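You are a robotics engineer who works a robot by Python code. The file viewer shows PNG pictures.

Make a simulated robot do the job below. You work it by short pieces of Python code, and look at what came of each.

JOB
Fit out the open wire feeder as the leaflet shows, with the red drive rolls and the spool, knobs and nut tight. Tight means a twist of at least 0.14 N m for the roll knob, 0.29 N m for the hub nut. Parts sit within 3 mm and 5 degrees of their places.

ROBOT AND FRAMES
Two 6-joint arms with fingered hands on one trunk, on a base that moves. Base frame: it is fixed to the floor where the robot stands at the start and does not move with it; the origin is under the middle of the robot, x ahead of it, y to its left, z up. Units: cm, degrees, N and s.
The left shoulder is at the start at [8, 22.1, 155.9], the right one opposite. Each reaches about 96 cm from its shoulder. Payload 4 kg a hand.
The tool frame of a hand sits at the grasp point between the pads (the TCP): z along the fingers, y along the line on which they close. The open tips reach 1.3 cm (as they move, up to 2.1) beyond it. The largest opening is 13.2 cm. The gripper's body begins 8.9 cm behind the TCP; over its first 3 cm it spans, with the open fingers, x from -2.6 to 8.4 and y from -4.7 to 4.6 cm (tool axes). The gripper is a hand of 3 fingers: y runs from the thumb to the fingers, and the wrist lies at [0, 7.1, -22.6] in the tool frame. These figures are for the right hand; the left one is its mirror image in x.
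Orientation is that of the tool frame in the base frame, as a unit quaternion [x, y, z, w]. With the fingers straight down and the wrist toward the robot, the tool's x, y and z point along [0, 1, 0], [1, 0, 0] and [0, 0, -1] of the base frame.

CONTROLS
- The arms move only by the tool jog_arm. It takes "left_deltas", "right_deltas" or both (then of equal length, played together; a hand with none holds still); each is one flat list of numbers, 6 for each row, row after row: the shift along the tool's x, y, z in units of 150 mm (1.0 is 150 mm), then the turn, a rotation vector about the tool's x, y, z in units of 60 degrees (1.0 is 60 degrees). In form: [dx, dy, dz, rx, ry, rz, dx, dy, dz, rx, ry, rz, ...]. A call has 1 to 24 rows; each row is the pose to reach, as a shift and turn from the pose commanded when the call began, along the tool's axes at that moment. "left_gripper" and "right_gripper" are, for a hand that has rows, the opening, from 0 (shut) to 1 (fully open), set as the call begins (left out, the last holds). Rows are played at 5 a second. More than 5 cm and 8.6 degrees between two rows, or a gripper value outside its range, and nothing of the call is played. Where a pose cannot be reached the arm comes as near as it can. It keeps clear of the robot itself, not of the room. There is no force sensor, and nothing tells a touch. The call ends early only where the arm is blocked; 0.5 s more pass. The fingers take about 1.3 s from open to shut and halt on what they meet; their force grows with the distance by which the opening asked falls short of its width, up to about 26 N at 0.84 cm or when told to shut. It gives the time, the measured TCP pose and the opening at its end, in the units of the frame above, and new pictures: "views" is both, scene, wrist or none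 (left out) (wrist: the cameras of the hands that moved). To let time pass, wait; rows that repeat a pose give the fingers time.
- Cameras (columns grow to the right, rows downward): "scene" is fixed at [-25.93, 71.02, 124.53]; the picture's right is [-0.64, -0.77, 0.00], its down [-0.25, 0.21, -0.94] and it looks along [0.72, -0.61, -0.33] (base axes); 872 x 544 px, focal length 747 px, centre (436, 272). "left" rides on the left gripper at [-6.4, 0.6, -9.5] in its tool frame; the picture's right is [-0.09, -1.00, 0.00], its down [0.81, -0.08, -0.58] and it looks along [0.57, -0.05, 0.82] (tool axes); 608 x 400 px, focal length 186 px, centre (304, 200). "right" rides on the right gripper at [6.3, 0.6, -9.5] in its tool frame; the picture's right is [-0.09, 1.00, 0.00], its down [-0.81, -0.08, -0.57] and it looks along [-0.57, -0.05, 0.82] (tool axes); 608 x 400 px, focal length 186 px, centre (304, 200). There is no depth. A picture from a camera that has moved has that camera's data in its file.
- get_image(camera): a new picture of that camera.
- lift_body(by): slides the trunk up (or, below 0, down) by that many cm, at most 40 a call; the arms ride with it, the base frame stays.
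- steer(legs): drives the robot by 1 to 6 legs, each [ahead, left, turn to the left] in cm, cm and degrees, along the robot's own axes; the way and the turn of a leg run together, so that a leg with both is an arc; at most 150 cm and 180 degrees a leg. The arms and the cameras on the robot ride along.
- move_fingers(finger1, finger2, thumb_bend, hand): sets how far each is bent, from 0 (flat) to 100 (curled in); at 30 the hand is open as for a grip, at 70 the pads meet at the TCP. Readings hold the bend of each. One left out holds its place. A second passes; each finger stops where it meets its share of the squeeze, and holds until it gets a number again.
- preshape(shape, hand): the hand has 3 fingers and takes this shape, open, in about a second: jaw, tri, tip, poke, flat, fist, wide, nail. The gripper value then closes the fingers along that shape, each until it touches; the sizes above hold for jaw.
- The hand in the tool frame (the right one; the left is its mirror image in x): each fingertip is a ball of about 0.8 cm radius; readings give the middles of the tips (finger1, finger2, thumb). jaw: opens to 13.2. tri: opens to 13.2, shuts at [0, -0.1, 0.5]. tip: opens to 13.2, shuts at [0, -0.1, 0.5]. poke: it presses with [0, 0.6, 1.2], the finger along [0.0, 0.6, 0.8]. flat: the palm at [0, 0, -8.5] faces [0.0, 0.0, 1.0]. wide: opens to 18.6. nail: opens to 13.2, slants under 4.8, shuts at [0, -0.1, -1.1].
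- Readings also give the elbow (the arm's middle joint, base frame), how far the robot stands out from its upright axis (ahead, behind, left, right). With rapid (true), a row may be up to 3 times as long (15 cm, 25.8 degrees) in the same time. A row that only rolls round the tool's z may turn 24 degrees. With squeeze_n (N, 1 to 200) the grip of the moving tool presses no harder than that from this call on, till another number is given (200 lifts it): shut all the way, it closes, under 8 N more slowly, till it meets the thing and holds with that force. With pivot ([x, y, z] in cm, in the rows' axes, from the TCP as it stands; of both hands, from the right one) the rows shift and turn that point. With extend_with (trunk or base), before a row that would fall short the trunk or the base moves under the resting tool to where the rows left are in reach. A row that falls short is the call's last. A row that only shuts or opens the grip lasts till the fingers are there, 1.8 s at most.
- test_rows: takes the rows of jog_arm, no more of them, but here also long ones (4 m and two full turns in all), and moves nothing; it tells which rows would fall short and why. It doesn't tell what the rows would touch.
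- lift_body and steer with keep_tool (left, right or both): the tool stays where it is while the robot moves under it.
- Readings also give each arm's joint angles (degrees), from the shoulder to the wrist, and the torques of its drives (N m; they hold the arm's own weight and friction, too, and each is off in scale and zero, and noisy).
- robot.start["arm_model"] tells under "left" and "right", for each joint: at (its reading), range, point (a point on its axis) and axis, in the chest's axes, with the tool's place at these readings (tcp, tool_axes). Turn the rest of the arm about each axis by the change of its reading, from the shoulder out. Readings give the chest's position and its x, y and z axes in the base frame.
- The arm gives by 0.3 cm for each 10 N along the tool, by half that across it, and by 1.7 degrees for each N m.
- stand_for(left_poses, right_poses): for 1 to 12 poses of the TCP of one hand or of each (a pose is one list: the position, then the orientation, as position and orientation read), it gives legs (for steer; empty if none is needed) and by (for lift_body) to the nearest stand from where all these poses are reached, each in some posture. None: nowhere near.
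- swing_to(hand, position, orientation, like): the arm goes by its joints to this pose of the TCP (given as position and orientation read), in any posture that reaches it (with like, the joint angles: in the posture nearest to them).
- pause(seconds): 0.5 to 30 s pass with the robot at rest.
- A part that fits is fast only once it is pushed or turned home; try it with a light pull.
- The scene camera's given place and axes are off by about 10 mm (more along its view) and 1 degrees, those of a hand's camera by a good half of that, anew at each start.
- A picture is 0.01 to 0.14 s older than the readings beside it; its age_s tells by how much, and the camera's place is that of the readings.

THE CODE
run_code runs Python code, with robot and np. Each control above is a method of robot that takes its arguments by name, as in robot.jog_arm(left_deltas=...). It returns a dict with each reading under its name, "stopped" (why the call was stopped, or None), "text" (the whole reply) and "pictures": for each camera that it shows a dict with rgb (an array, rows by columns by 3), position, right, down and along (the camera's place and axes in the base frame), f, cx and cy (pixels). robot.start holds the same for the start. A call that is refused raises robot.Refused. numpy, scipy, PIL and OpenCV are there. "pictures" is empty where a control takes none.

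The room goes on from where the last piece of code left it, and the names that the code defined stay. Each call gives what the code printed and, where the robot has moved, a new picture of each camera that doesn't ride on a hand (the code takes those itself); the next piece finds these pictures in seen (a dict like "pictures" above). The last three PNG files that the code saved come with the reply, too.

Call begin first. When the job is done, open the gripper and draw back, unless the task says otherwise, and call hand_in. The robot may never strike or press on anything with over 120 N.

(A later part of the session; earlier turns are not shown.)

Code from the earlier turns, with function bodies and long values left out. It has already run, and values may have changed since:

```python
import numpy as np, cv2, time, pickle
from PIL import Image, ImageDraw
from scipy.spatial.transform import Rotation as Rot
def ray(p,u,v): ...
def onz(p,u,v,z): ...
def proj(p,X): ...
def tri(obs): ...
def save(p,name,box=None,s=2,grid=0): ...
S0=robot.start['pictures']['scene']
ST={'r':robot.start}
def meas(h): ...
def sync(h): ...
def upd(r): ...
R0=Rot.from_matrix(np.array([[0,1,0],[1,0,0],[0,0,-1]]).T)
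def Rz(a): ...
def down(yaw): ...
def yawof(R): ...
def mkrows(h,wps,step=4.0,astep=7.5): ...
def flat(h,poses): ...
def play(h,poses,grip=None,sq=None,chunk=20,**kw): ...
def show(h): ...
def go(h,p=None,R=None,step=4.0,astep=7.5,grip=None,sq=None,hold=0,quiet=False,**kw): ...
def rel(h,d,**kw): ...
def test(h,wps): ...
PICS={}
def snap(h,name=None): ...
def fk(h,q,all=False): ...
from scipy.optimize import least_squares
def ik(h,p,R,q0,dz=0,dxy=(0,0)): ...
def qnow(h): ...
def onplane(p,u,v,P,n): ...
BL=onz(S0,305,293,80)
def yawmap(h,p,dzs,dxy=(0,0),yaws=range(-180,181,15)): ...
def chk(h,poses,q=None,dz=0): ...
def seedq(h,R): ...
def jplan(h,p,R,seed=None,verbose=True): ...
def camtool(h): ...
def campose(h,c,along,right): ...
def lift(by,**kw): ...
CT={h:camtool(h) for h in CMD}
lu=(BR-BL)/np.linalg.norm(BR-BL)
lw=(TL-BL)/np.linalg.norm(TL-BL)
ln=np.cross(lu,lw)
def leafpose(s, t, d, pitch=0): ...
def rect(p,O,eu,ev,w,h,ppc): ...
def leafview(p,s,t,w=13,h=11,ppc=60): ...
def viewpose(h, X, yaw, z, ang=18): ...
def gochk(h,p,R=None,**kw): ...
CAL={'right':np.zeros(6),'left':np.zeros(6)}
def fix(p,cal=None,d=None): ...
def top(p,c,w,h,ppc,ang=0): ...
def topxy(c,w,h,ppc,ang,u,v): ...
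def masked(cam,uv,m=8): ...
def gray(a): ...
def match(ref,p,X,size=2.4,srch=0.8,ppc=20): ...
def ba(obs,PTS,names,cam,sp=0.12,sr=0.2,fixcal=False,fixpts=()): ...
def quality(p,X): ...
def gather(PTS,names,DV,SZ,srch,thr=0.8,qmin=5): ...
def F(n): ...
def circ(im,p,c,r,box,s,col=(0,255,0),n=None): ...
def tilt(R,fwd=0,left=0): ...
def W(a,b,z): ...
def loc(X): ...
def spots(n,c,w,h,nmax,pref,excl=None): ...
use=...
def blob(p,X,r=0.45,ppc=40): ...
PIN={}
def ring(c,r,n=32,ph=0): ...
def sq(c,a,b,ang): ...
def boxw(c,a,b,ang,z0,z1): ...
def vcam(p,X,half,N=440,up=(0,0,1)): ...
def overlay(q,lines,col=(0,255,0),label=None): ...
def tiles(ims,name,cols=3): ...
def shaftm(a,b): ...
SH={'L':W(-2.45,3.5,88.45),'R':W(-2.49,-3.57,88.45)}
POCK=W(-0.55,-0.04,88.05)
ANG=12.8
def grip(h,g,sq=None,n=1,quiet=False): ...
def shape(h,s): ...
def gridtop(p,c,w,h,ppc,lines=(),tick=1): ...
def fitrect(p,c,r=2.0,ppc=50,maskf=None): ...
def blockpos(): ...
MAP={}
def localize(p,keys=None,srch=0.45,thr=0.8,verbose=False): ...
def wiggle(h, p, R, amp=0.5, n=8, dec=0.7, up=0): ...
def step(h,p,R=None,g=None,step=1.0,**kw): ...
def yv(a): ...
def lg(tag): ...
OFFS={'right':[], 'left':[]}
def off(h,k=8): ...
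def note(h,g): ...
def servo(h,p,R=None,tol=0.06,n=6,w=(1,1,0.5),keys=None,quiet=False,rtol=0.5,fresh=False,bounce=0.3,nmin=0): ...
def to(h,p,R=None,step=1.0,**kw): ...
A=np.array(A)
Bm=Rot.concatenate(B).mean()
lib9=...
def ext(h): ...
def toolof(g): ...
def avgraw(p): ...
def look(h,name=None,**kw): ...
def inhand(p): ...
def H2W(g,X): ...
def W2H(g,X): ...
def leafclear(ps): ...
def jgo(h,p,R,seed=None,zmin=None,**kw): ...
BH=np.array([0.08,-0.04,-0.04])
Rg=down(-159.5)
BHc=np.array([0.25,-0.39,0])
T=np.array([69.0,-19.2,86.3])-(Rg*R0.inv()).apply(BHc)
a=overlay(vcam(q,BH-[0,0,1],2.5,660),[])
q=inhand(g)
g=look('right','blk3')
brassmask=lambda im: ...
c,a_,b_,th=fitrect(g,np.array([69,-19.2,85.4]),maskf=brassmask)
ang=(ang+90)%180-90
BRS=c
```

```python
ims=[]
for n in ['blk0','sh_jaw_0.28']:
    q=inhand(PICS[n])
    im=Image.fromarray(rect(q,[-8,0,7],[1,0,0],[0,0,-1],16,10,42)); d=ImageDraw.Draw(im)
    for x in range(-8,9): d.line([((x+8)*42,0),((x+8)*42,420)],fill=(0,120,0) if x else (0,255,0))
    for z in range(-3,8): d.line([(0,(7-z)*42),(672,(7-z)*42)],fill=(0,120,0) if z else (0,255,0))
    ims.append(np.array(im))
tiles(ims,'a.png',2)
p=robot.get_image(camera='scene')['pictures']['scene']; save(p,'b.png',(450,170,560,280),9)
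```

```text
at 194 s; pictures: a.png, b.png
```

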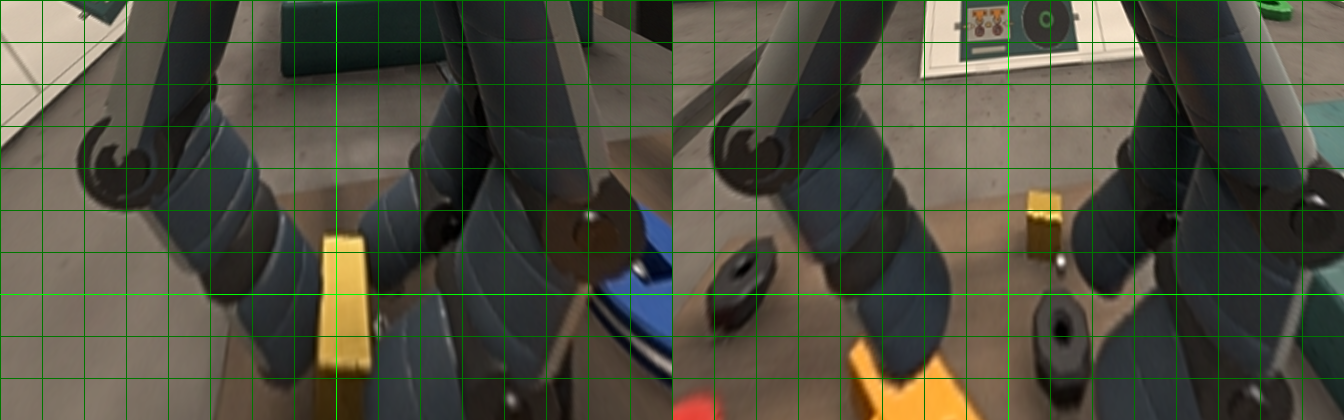

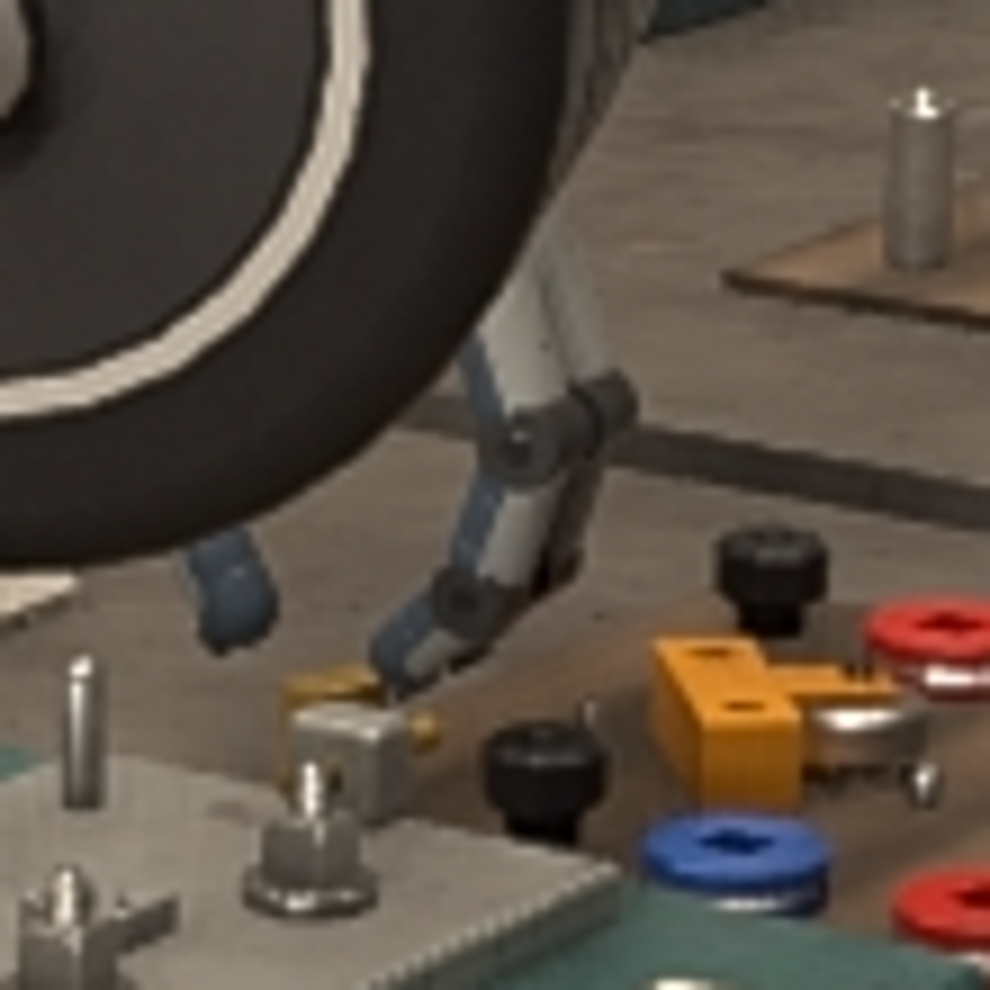

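```python
PC=np.array([-0.6,0.0,0.42])
def pinchR(theta,lean=20):
    n=yv(theta); R=down(theta+206.8)
    v=R.apply([-1.2,2.37,0.2]); v/=np.linalg.norm(v)
    R=Rot.align_vectors([-n],[v])[0]*R
    return Rot.from_rotvec(-n*np.radians(lean))*R
def fingers(h,**kw):
    r=upd(robot.move_fingers(hand=h,**kw)); print('w',r[h+'_gripper_width'],'bend',r[h+'_bend'],'tips',r[h+'_fingertips']); return r
Rg=pinchR(ang); T=BRS+[0,0,-0.62]-Rg.apply(PC); print(T,ik('right',T,Rg,qnow('right')))
Rp=pinchR(ANG); Tp=POCK+[0,0,2.0]-Rp.apply(PC); print(Tp,ik('right',Tp,Rp,qnow('right')),ik('right',Tp+[0,0,5],Rp,qnow('right')))
```

```text
[ 69.41 -19.6   85.34] (array([ -7.39,  36.93,   0.  ,  36.99,  -6.6 , -43.48, 160.47]), np.float64(2.9329620258303206e-14))
[54.7  -0.09 90.61] (array([-31.94,  16.12,   0.  ,  79.3 , -10.73, -66.29, 169.18]), np.float64(4.965785276229409e-11)) (array([-31.93,  16.56,   0.  ,  87.03, -10.19, -74.32, 167.6 ]), np.float64(1.3669928020271994e-12))
at 194 s; pictures: none, as the robot has not moved
```

```python
Rg=pinchR(ang,18); T=BRS+[0,0,-0.62]-Rg.apply(PC)
grip('right',2.4/13.2)
to('right',T+[0,0,2.0],Rg); OFFS['right']=[]
g=servo('right',T+[0,0,2.0],Rg,tol=0.08,nmin=1)
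to('right',T,step=0.6); g=servo('right',T,Rg,tol=0.06)
a=overlay(vcam(g,BRS-[0,0,1],3.,660),boxw(BRS,1.2,2.05,ang,82.8,85.4))
fingers('right',finger1=64,finger2=71,thumb_bend=71)
g=look('right','blk4'); print(g['tool'][0],g['n'])
print(fitrect(g,BRS,maskf=brassmask))
tiles([a,overlay(vcam(g,BRS-[0,0,1],3.,660),boxw(BRS,1.2,2.05,ang,82.8,85.4))],'a.png',2)
```

```text
right g 0.182 w 2.27 bend [63.0, 63.0, 63.0] tips [[1.18, 2.0, 0.43], [-1.16, 2.03, 0.51], [0.04, -2.15, 0.38]]
servo it 1 n 3 tool [ 69.39 -19.68  87.37] err [-0.01 -0.07  0.05] rot [0.09 0.18 0.32] off [0.26 0.1  0.06]
servo it 0 n 3 tool [ 69.4  -19.56  85.22] err [-0.01  0.06 -0.1 ] rot [0.11 0.2  0.25] off [0.26 0.12 0.02]
w 1.12 bend [64.0, 65.0, 70.0] tips [[1.17, 1.77, 0.63], [-1.23, 1.47, 0.65], [-0.01, -0.59, 0.29]]
[ 69.42 -19.62  85.18] 3
(array([ 68.54, -18.88,  85.4 ]), 0.9647904968261719, 0.9453450775146485, 85.71084690093994)
at 200 s; pictures: scene, a.png
```

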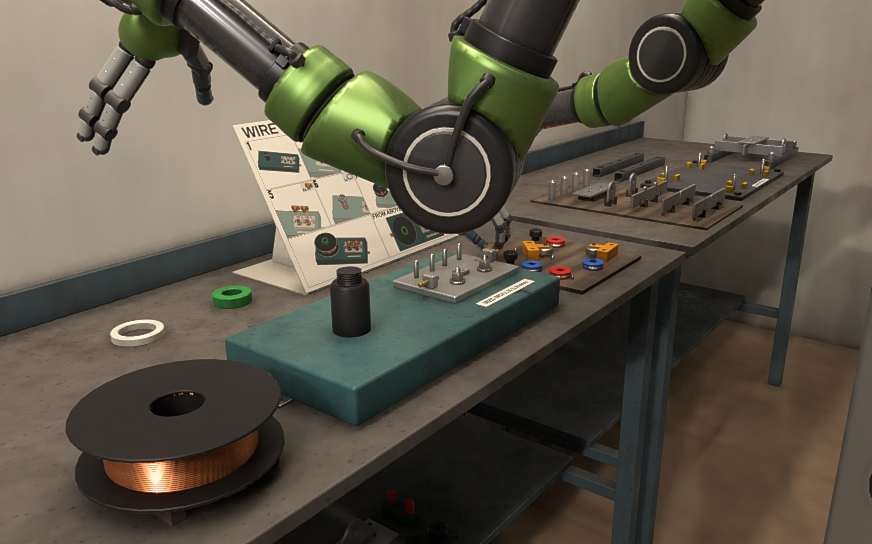

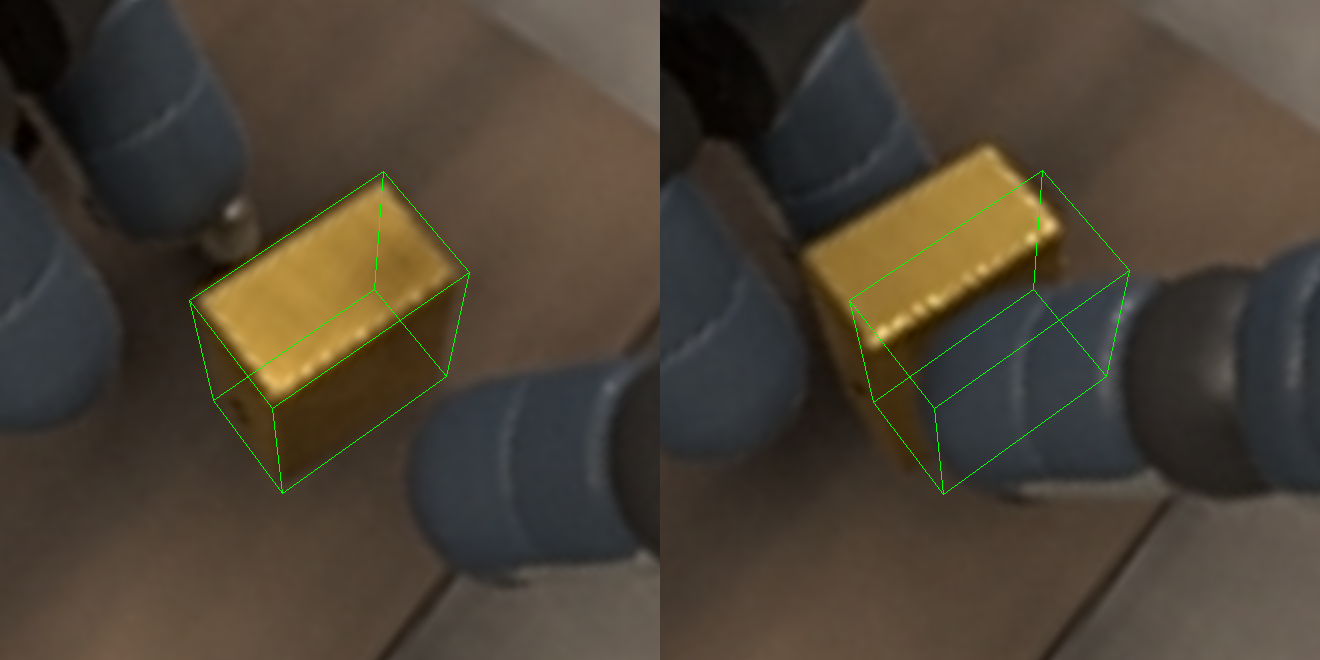

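```python
fingers('right',finger2=63,thumb_bend=63)
g=look('right','blk5'); print(g['tool'][0],g['n'])
brassmask=lambda im:(im[...,0]>140)&(im[...,1]>100)&(im[...,0]-im[...,2]>70)
def measblk(g,c0):
    c,a_,b_,th=fitrect(g,c0,maskf=brassmask); print(c,a_,b_,th)
    ang=(th if a_<b_ else th-90); return c,(ang+90)%180-90
BRS,ang=measblk(g,BRS)
tiles([overlay(vcam(g,BRS-[0,0,1],3.,660),boxw(BRS,1.2,2.05,ang,82.8,85.4)),gridtop(g,BRS,6,6,110,[sq(BRS,1.2,2.05,ang)])],'a.png',2)
```

```text
w 2.41 bend [64.0, 63.0, 63.0] tips [[1.17, 1.77, 0.63], [-1.17, 1.97, 0.57], [0.03, -1.96, 0.33]]
[ 69.42 -19.62  85.2 ] 3
[ 68.72 -19.41  85.4 ] 1.1043336486816406 1.90694580078125 3.09405517578125
at 201 s; pictures: scene, a.png
```

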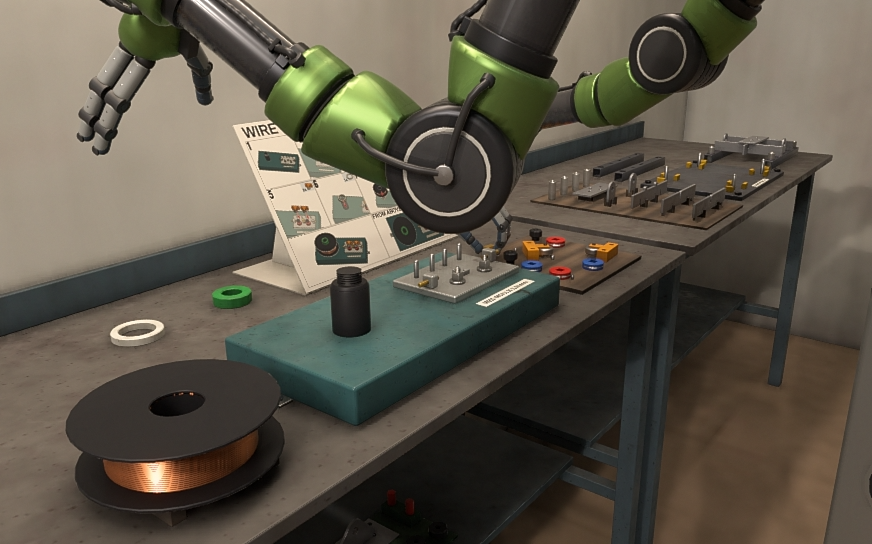

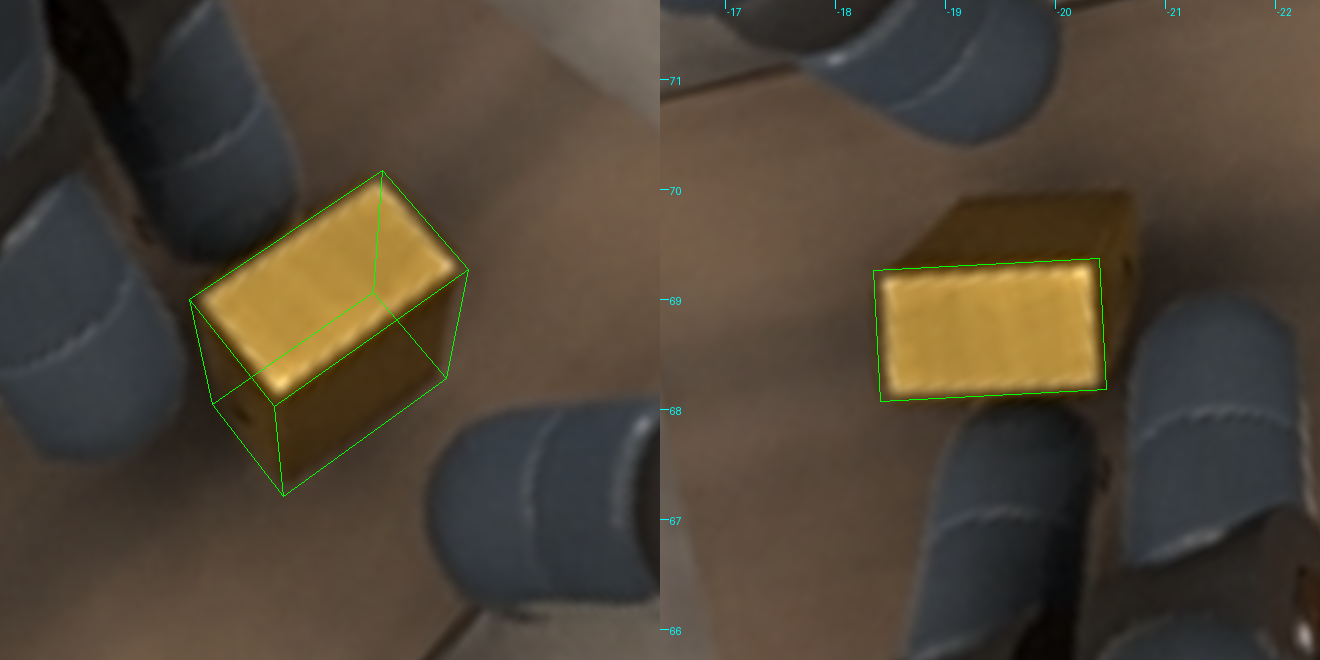

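```python
Rg=pinchR(ang,18); T=BRS+[0,0,-0.5]-Rg.apply(PC)
to('right',T,Rg); g=servo('right',T,Rg,tol=0.05,w=(1,1,0.8))
ims=[]
for f2,tb in [(66,66),(68,68),(69,69)]:
    fingers('right',finger2=f2,thumb_bend=tb)
    g=look('right'); print(g['tool'][0]); measblk(g,BRS)
    ims.append(overlay(vcam(g,BRS-[0,0,1],2.5,440),boxw(BRS,1.2,2.05,ang,82.8,85.4)))
tiles(ims,'a.png',3)
```

```text
servo it 3 n 2 tool [ 69.05 -19.81  85.45] err [ 0.   -0.04  0.01] rot [-0.07 -0.32  0.38] off [ 0.23  0.12 -0.  ]
w 2.01 bend [64.0, 66.0, 66.0] tips [[1.17, 1.77, 0.63], [-1.24, 1.34, 0.58], [-0.07, -1.59, 0.37]]
[ 69.07 -19.83  85.43]
[ 68.73 -19.44  85.4 ] 1.0934165191650391 1.886234130859375 2.6025543212890625
w 1.69 bend [64.0, 68.0, 69.0] tips [[1.17, 1.77, 0.63], [-1.21, 1.27, 0.56], [0.03, -1.23, 0.46]]
[ 69.07 -19.83  85.43]
[ 68.7  -19.47  85.4 ] 1.882552947998047 1.10783447265625 88.78112483024597
w 1.48 bend [64.0, 67.0, 70.0] tips [[1.17, 1.77, 0.63], [-1.15, 1.21, 0.74], [0.04, -1.06, 0.46]]
[ 69.08 -19.81  85.46]
[ 68.57 -19.54  85.4 ] 1.0799998474121093 1.8799996948242188 0.0
at 207 s; pictures: scene, a.png
```

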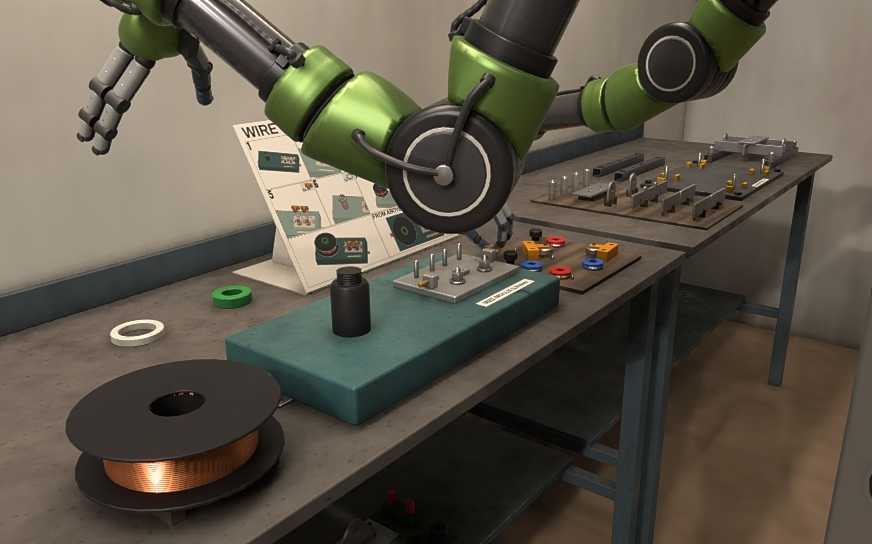

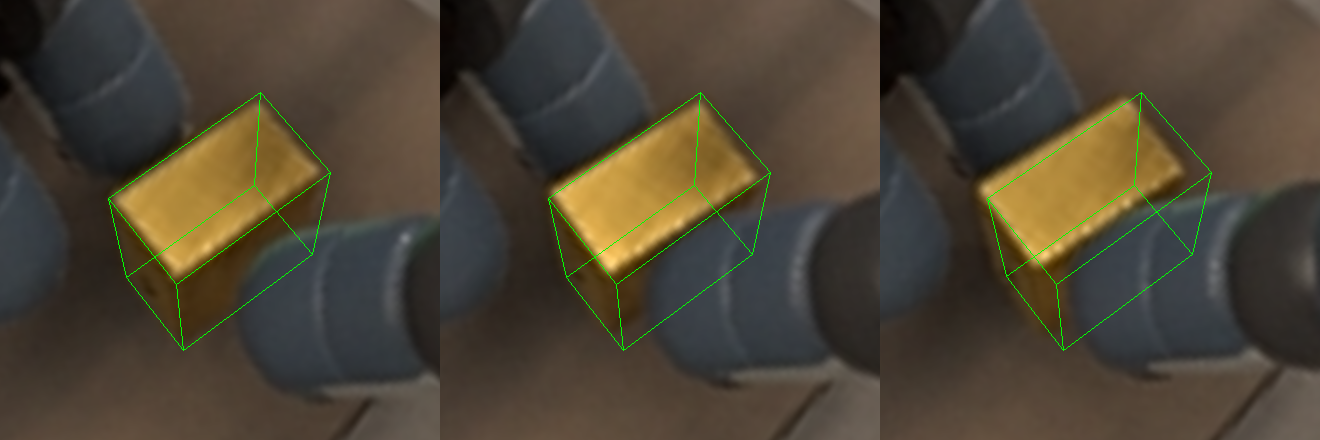

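```python
Rg0=g['tool'][1]; t0=g['tool'][0]
def asif(g,pose):
    # the picture as if the tool stood at 'pose'
    t,Rc=ext(g['cam']); M=(pose[1]*Rc).as_matrix(); q=dict(g); q.update(position=pose[0]+pose[1].apply(t),right=M[:,0],down=M[:,1],along=M[:,2]); return q
ims=[]
for dz in (0.8,2,5):
    rel('right',[0,0,dz],step=0.8 if dz<3 else 1.5,quiet=True); g=look('right'); q=asif(g,(t0,Rg0)); measblk(q,BRS); print(ST['r']['right_fingertips'])
    ims.append(overlay(vcam(q,BRS-[0,0,1],2.5,440),boxw(BRS,1.2,2.05,ang,82.8,85.4)))
tiles(ims,'a.png',3)
```

```text
[ 68.56 -19.57  85.4 ] 1.06 1.82 0.0
[[1.17, 1.77, 0.63], [-1.15, 1.21, 0.74], [0.04, -1.06, 0.46]]
[ 68.56 -19.7   85.4 ] 1.06 1.56 0.0
[[1.17, 1.77, 0.63], [-1.15, 1.21, 0.74], [0.04, -1.06, 0.46]]
[ 68.56 -19.55  85.4 ] 1.06 1.86 0.0
[[1.17, 1.77, 0.63], [-1.15, 1.21, 0.74], [0.04, -1.06, 0.46]]
at 211 s; pictures: scene, a.png
```

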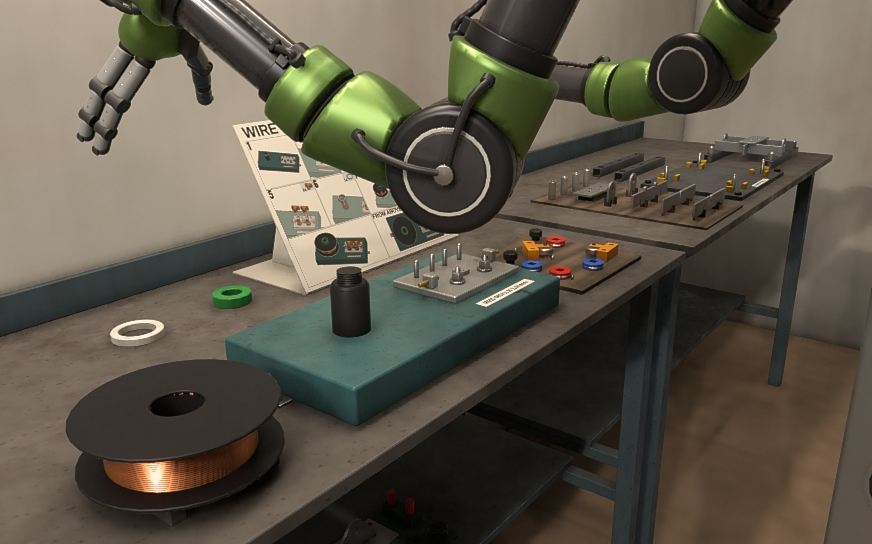

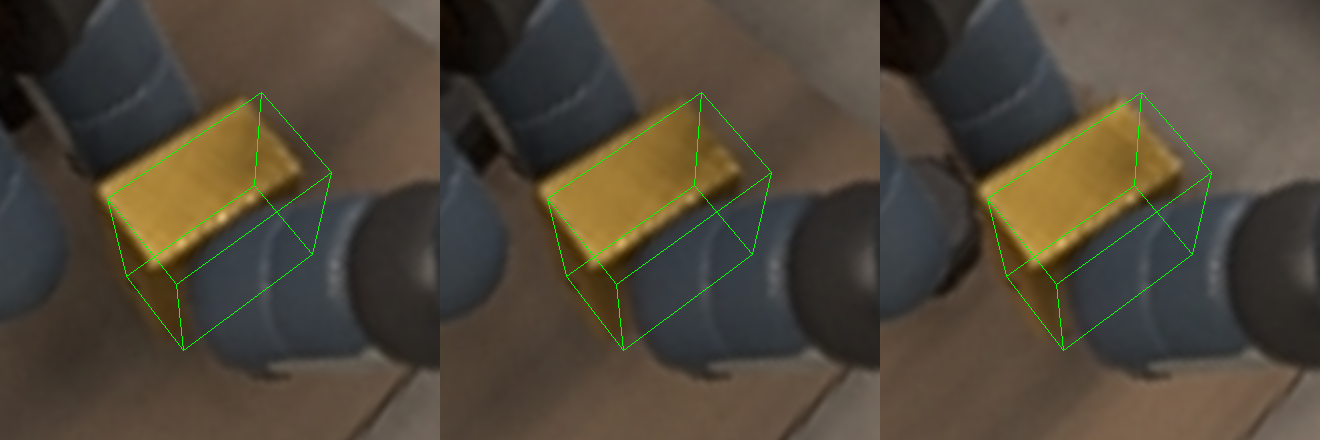

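```python
BLK0=dict(t0=t0,R0=Rg0,top=np.array([68.56,-19.55,85.4]),bot=np.array([68.72,-19.43,82.8]),ang=-0.3)
gochk('right',(64,-38,95),step=2.5)
show('left')
jgo('left',(52,30,106),down(125),qnow('left'),zmin=104)
for n,p,R in [('La',(54,6,101),down(115)),('Lb',(55,1,96),down(100)),('Lc',(56,0,96),down(145)),('Ld',(52,0,97),tilt(down(103),35)),('Le',(54,2,99),tilt(down(110),20,-25))]:
    gochk('left',p,R); snap('left',n)
save(PICS['Lb'],'l.png')
```

```text
right t 212.9 pos [ 64.1 -37.8  95.1] yaw -151.9 err [0.1 0.2 0.1] rot [-0.2   0.02  0.09] w 1.48 q [13.1, 22.7, 0.0, 77.5, 10.4, -70.8, 131.3]
left t 212.9 pos [ 57.72  42.26 115.32] yaw 106.8 err [ 0.19  0.06 -0.01] rot [-0.03  0.01  0.11] w 13.17 q [37.8, 16.9, 0.0, 111.9, 61.4, -102.6, 89.1]
left q1 [  19.   12.    0.  111.   40. -106.  123.] rows 6
[[58.0, 42.0, 115.0], [57.0, 41.0, 114.0], [57.0, 39.0, 112.0], [56.0, 37.0, 111.0], [55.0, 36.0, 110.0], [55.0, 34.0, 109.0], [54.0, 33.0, 108.0], [53.0, 31.0, 107.0], [52.0, 30.0, 106.0]]
left t 214.5 pos [ 52.22  30.04 105.8 ] yaw 124.8 err [ 0.22  0.04 -0.2 ] rot [ 0.04  0.25 -0.2 ] w 13.17 q [19.0, 12.0, 0.0, 111.4, 40.1, -106.0, 123.3]
left t 217.2 pos [ 54.27   5.93 100.92] yaw 114.8 err [ 0.27 -0.07 -0.08] rot [ 0.02 -0.11 -0.18] w 13.17 q [-12.6, 11.8, 0.0, 102.9, 30.7, -87.7, 133.7]
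left t 218.3 pos [55.3   0.86 96.07] yaw 100.0 err [ 0.3  -0.14  0.07] rot [-0.21 -0.25 -0.02] w 13.17 q [-17.3, 15.5, 0.0, 89.1, 35.0, -84.4, 120.0]
left t 220.0 pos [56.19  0.04 96.12] yaw 144.8 err [0.19 0.04 0.12] rot [-0.15  0.05 -0.23] w 13.17 q [-23.0, 12.5, 0.0, 93.4, 8.8, -66.7, 167.2]
left t 222.2 pos [52.07 -0.17 97.1 ] yaw 102.9 err [ 0.07 -0.17  0.1 ] rot [-0.12  0.1  -0.03] w 13.17 q [-31.3, -4.7, 0.0, 108.6, 11.2, -53.6, 118.7]
left t 223.8 pos [54.15  2.04 99.05] yaw 105.7 err [0.15 0.04 0.05] rot [0.18 0.11 0.02] w 13.17 q [-10.5, -3.8, 0.0, 106.9, 55.4, -59.0, 103.5]
at 224 s; pictures: scene, l.png
```

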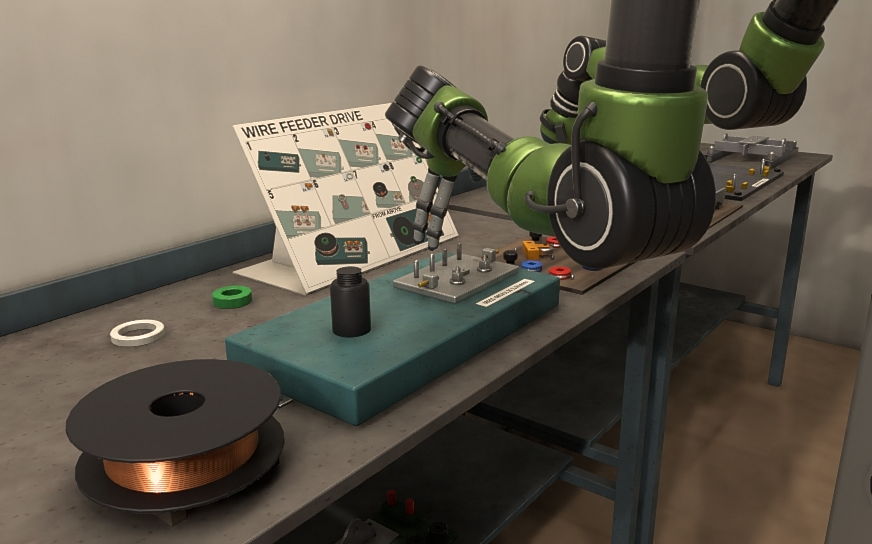

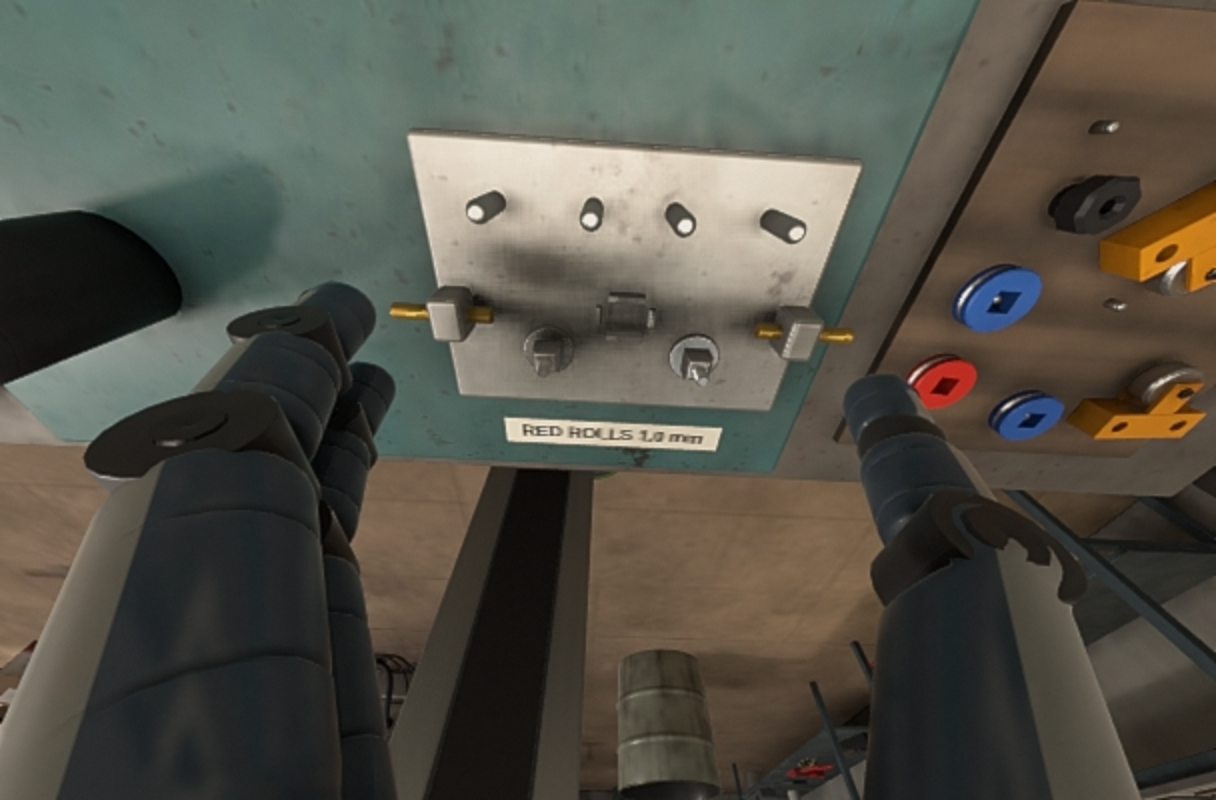

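```python
Ln=['La','Lb','Lc','Ld','Le']
A=[];B=[]
for n,p in PICS.items():
    if p['cam']!='left': continue
    t=np.array(p['st']['left_position']); R=Rot.from_quat(p['st']['left_orientation'])
    A.append(R.inv().apply(p['position']-t)); B.append(R.inv()*Rot.from_matrix(np.array([p['right'],p['down'],p['along']]).T))
print(np.mean(A,0))
CT['left']=(np.array([-6.36,0.63,-9.46]),Rot.concatenate(B).mean())
for n in Ln: PICS[n]=avgraw(PICS[n])
allp=dict(use,**PIN)
ob=[('Lb',k,np.array(uv)/2) for k,uv in dict(P1=(477,211),P2=(590,221),P3=(686,226),P4=(797,233),labTR=(721,428),labBR=(716,451),labBL=(507,441),red1=(944,382),A1=(1166,252),B1=(1121,424)).items()]
def bafix(ob,names,cam):
    def f(x):
        r=[((proj(fix(PICS[n],x[:6],x[6+6*names.index(n):12+6*names.index(n)]),allp[k])-uv)/0.3) for n,k,uv in ob]
        r=np.concatenate(r); f.r=r*0.3
        return np.r_[np.sign(r)*np.sqrt(8*(np.sqrt(1+r**2/4)-1)),x[:6]/0.7,(x[6:].reshape(-1,6)/np.array([.05]*3+[.08]*3)).ravel()]
    s=least_squares(f,np.r_[CAL[cam],np.zeros(6*len(names))]); f(s.x)
    print(len(ob),'rms',np.sqrt((f.r**2).mean()),s.x[:6],np.sqrt(np.diag(np.linalg.inv(s.jac.T@s.jac)))[:6]); print(s.x[6:].reshape(-1,6))
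    return s.x[:6]
CAL['left']=bafix(ob,['Lb'],'left')
for it in range(2):
    ob=[]
    for n in Ln:
        q=fix(PICS[n])
        for k,(X,refs,sz) in MAP.items():
            if quality(q,X)<5: continue
            d=X-q['position']; ref=max(refs,key=lambda r:d@(X-r['position'])/np.linalg.norm(X-r['position']))
            uv,sc=match(ref,q,X,sz,0.6)
            if uv is not None and sc>0.8: ob.append((n,k,uv))
        if n in ('Lb','Lc','La'):
            for k,X in PIN.items():
                if quality(q,X)>5: ob.append((n,k,blob(q,X,0.4)))
    CAL['left']=bafix(ob,Ln,'left')
print(ext('left')[0],ext('right')[0])
P=fix(PICS['Lb']); t,R=toolof(P)
box=np.array([130,120,480,240]); im=save(P,'a.png',box,4)
for ft in [[1.2,7.43,.47],[-1.2,7.43,.47],[0,-7.49,.41]]:
    c=t+R.apply(ft); circ(im,P,c,0.8,box,4,n=(c-P['position'])/np.linalg.norm(c-P['position']))
im.save('a.png')
```

```text
[-6.37  0.58 -9.44]
10 rms 1.4029061162038634 [-0.41  0.1   1.44  0.22  0.01 -0.35] [0.05 0.07 0.06 0.16 0.1  0.1 ]
[[-0.01  0.   -0.01  0.   -0.    0.  ]]
53 rms 0.2851257880148296 [-0.39  0.05  1.31 -0.12 -0.07 -0.77] [0.03 0.03 0.02 0.07 0.05 0.05]
[[ 0.01  0.02  0.03 -0.06 -0.03  0.03]
 [-0.01 -0.05 -0.02 -0.02 -0.04 -0.01]
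 [-0.08 -0.03 -0.04 -0.08  0.03  0.03]
 [ 0.03 -0.02 -0.01  0.09  0.01  0.05]
 [ 0.02  0.06  0.05  0.02 -0.02 -0.  ]]
53 rms 0.28633228626041785 [-0.39  0.05  1.31 -0.14 -0.06 -0.79] [0.03 0.03 0.02 0.07 0.05 0.05]
[[ 0.01  0.02  0.03 -0.06 -0.04  0.03]
 [-0.01 -0.05 -0.02 -0.02 -0.03 -0.02]
 [-0.08 -0.03 -0.03 -0.07  0.03  0.06]
 [ 0.03 -0.02 -0.01  0.11  0.01  0.03]
 [ 0.02  0.06  0.05  0.03 -0.02 -0.  ]]
[-5.53  0.94 -8.41] [  6.53   0.2  -10.2 ]
at 224 s; pictures: a.png
```

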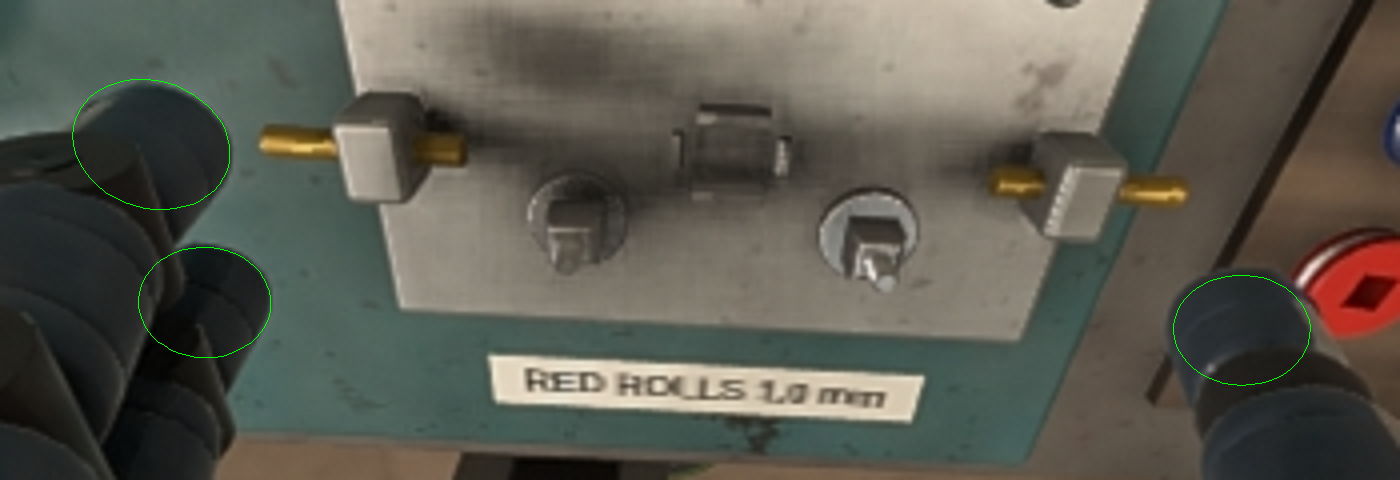

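```python
gochk('left',(53,10,104),down(120))
gochk('left',(52,40,105),down(125)); snap('left','Lf')
# pose of the guide in the tool frame
def frame(zax,ang):
    z=np.array(zax,float); z/=np.linalg.norm(z); x=yv(ang); x=x-z*(x@z); x/=np.linalg.norm(x)
    return Rot.from_matrix(np.array([x,np.cross(z,x),z]).T)
Rb=frame(BLK0['top']-BLK0['bot'],BLK0['ang'])
OBJ=(Rg0.inv().apply(BLK0['bot']-t0),Rg0.inv()*Rb)
def toolfor(X,Ro): 
    R=Ro*OBJ[1].inv(); return np.array(X,float)-R.apply(OBJ[0]),R
def objpose(g):
    t,R=g['tool']; return t+R.apply(OBJ[0]),R*OBJ[1]
def objlines(g,lines):
    t,R=objpose(g); return [t+R.apply(L) for L in lines]
Tp,Rp=toolfor(POCK,Rz(ANG)); print(Tp,ik('right',Tp,Rp,qnow('right')),ik('right',Tp+[0,0,5],Rp,qnow('right')))
```

```text
left t 225.5 pos [ 53.08  10.07 103.92] yaw 120.1 err [ 0.08  0.07 -0.08] rot [-0.22 -0.06  0.13] w 13.17 q [-8.0, 9.8, 0.0, 110.5, 30.6, -92.3, 137.2]
left t 228.5 pos [ 52.36  39.63 105.48] yaw 124.7 err [ 0.36 -0.37  0.48] rot [-0.15 -0.29 -0.34] w 13.17 q [30.5, 17.4, 0.0, 102.9, 43.4, -109.8, 113.3]
[54.89  0.07 90.7 ] (array([-31.5 ,  18.19,   0.  ,  76.82,  -7.97, -68.57, 164.23]), np.float64(1.8024179847588875e-13)) (array([-31.5 ,  18.58,   0.  ,  84.6 ,  -7.62, -76.66, 163.06]), np.float64(5.45440228593202e-14))
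at 229 s; pictures: scene
```

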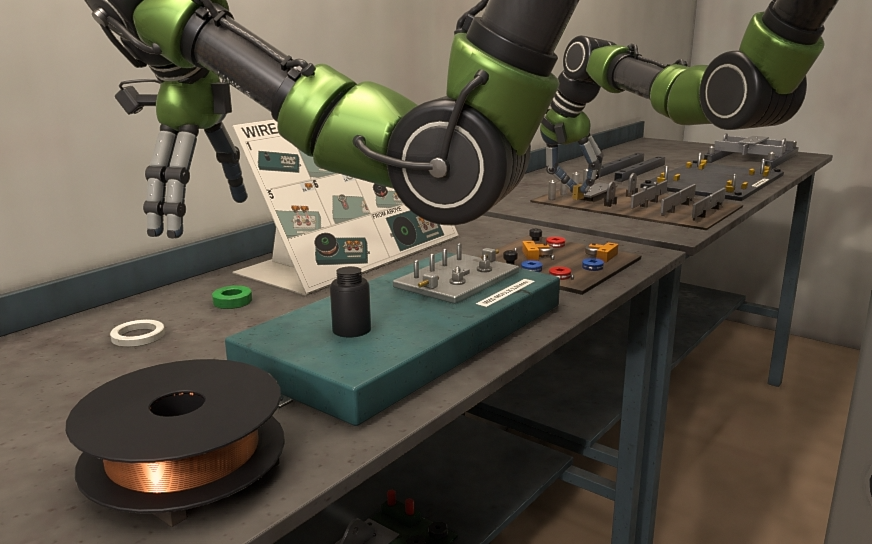

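```python
gochk('right',(60,-20,96.5),step=2.5)
gochk('right',Tp+[0,0,5.5],Rp,step=2.5)
OFFS['right']=[]
g=servo('right',Tp+[0,0,3.0],Rp,tol=0.08,nmin=1,n=3)
g=look('right',verbose=True)
BL_=boxw([0,0],1.2,2.05,0,0,2.6)
PK=[sq(POCK,1.4,2.15,ANG)]
X=objpose(g)[0]
tiles([overlay(vcam(g,X+[0,0,0.5],3,660),objlines(g,BL_)+PK),overlay(vcam(g,X+[0,0,0.5],3,660),[])],'a.png',2)
save(g,'r.png')
```

```text
right t 230.7 pos [ 60.05 -19.97  96.43] yaw -151.9 err [ 0.05  0.03 -0.07] rot [-0.26 -0.07  0.11] w 1.47 q [-7.3, 15.0, 0.0, 91.2, -0.7, -75.1, 152.5]
right t 233.2 pos [55.06  0.26 96.22] yaw -138.9 err [0.17 0.19 0.02] rot [ 0.12 -0.01 -0.04] w 1.47 q [-31.7, 18.4, 0.0, 85.9, -7.7, -77.6, 163.2]
servo it 1 n 5 tool [54.93  0.01 93.76] err [ 0.03 -0.06  0.06] rot [ 0.08  0.01 -0.09] off [0.18 0.14 0.01]
[ 0.05  0.01  0.03 -0.01 -0.04 -0.  ] [('plFR', [-0.0, -0.2]), ('plNR', [0.1, 0.1]), ('plNL', [-0.1, 0.0]), ('labBL', [0.1, -0.1]), ('st1', [-0.1, 0.1])]
at 234 s; pictures: scene, a.png, r.png
```

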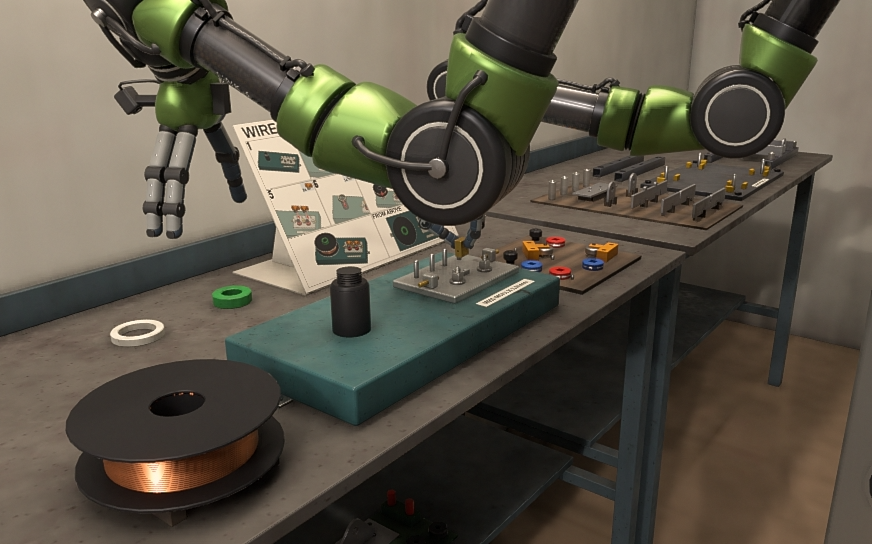

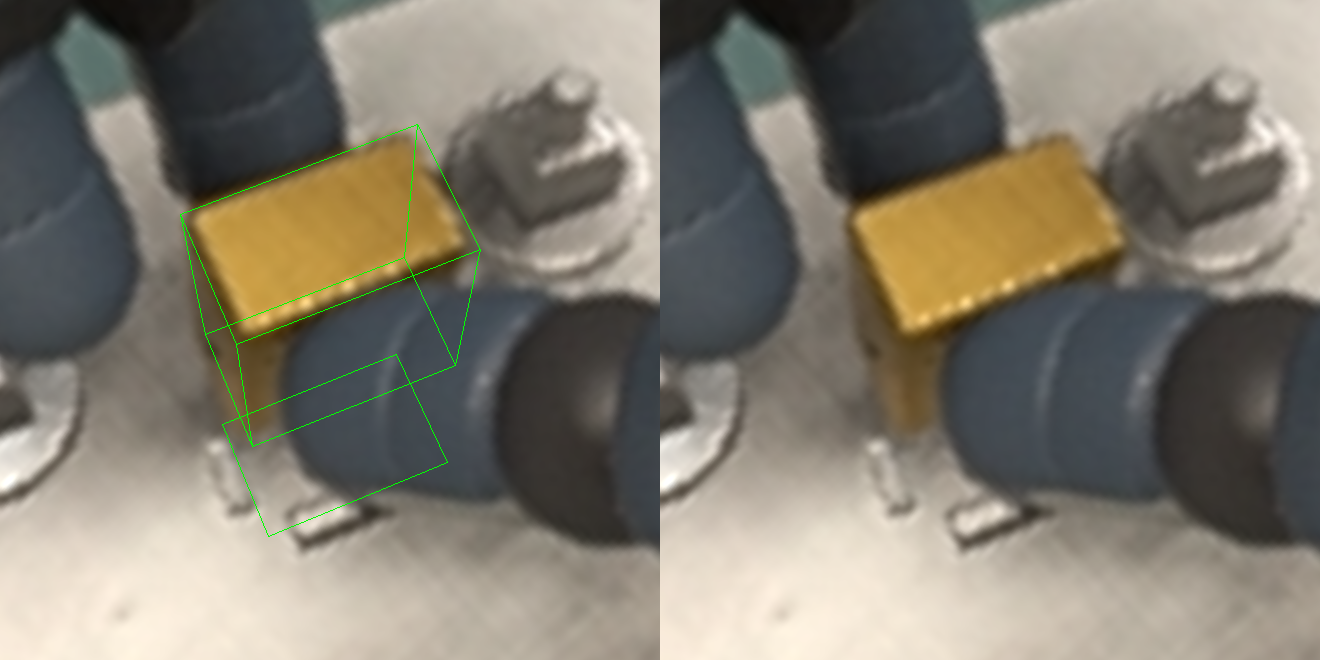

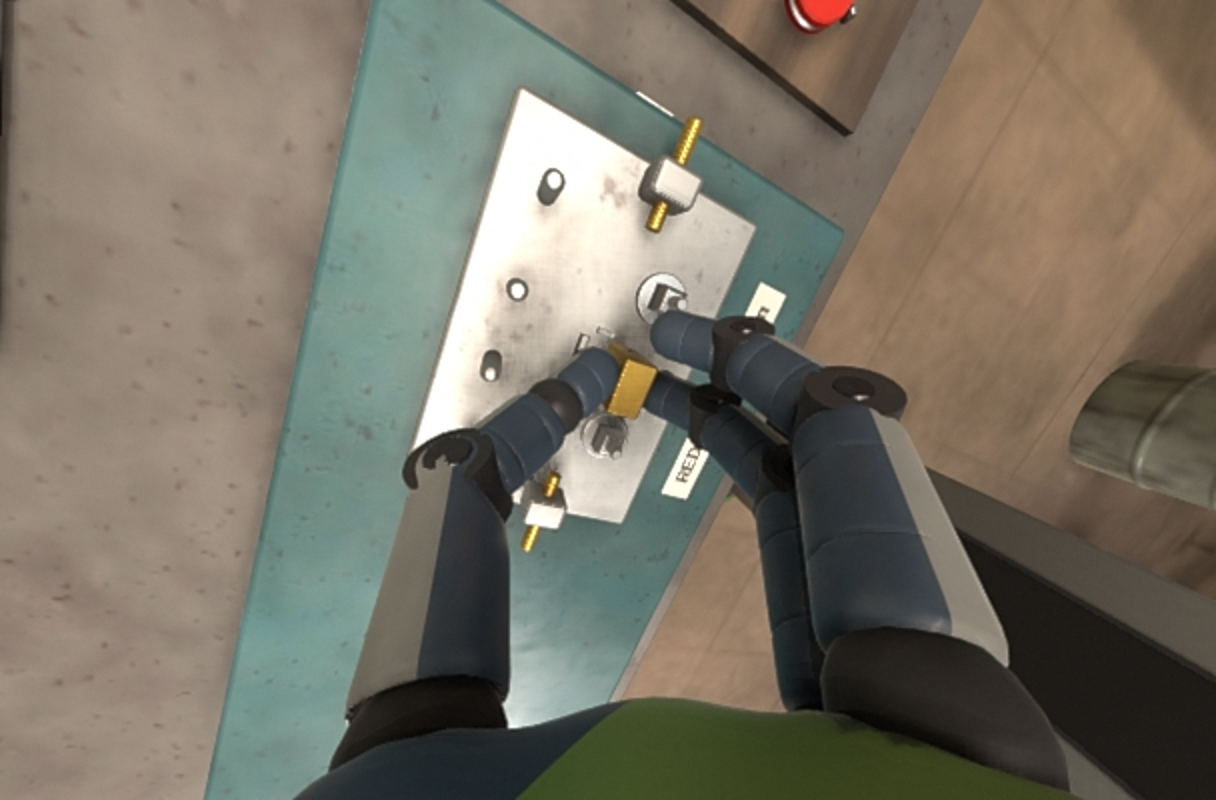

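```python
save(S0,'a.png',(385,230,545,315),8.5,grid=10)
```

```text
at 234 s; pictures: a.png
```

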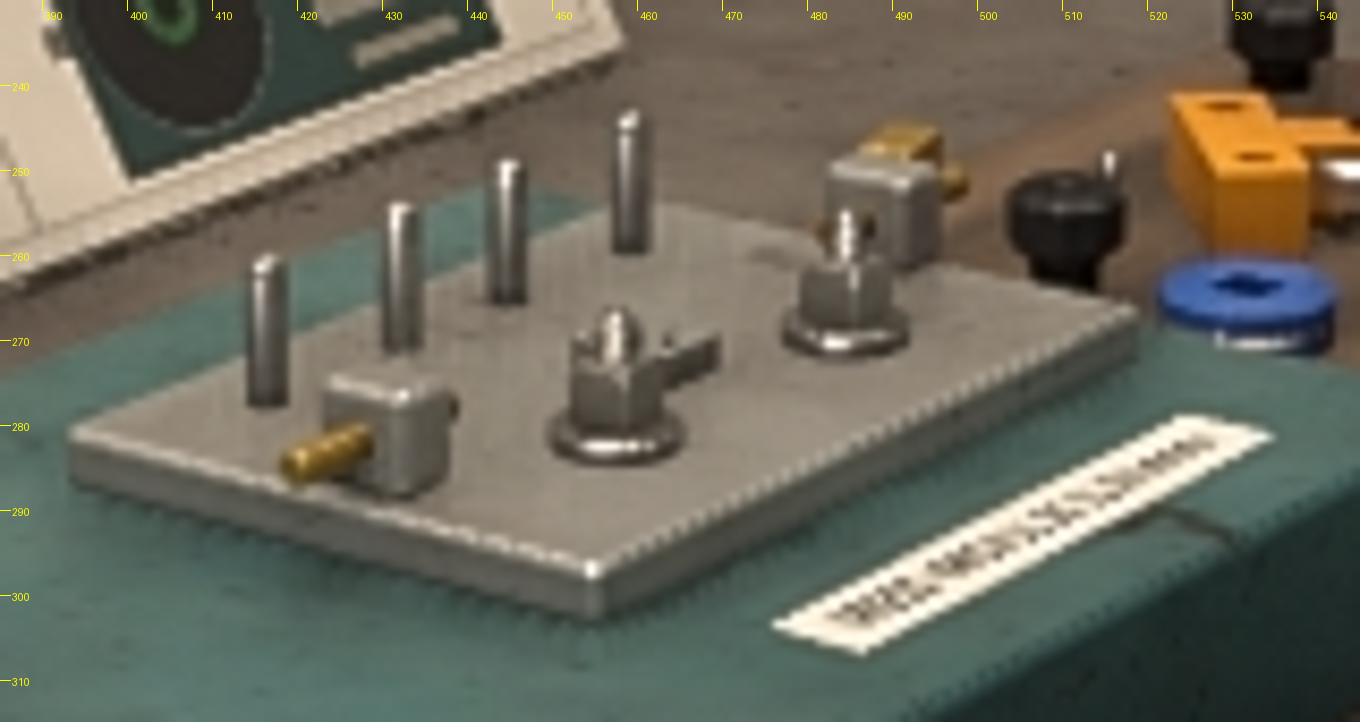

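```python
cs=lambda u,v:np.array([385+u/8.5,230+v/8.5])
so=[(PIN['P1'],cs(266,259)),(PIN['P2'],cs(401,205)),(PIN['P3'],cs(507,162)),(PIN['P4'],cs(630,114)),
(np.r_[SH['L'][:2],90.65],cs(618,312)),(np.r_[SH['R'][:2],90.65],cs(847,212)),(use['labTR'],cs(1185,413)),(use['labBR'],cs(1276,436)),(use['labBL'],cs(862,656)),
(use['A1'],cs(1254,157)),(use['A2'],cs(1223,105)),(use['red1'],np.array([380+900/5,200+349/5])),(use['red2'],np.array([380+880/5,200+196/5])),(use['B1'],np.array([380+1119/5,200+247/5])),(use['B2'],np.array([380+1156/5,200+221/5]))]
S0=dict(S0); S0['cam']='scene'; CAL['scene']=np.zeros(6)
f=lambda x:np.r_[np.concatenate([proj(fix(S0,x),X)-uv for X,uv in so])/0.3,x/1.0]
s=least_squares(f,np.zeros(6)); CAL['scene']=s.x; print(s.x,(f(s.x)[:-6]*0.3).round(1))
def scene():
    p=dict(robot.get_image(camera='scene')['pictures']['scene']); p['cam']='scene'
    for k in ('position','right','down','along'): p[k]=S0[k]
    return fix(p)
sc=scene()
tiles([overlay(vcam(sc,X+[0,0,-0.5],4,660),objlines(g,BL_)+PK),overlay(vcam(sc,X+[0,0,-0.5],4,660),[])],'a.png',2)
```

```text
[-0.45 -1.43 -0.44 -0.1  -0.25 -0.24] [-0.1  0.5 -0.   0.4  0.2  0.6  0.2  0.5 -0.1 -0.5  0.2 -0.6  0.2  0.1 -0.1 -0.3 -0.5 -0.6 -0.  -0.6 -0.3 -0.5  0.6  0.3 -0.7 -0.6  0.4  0.8  0.1
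  0.4]
at 234 s; pictures: a.png
```

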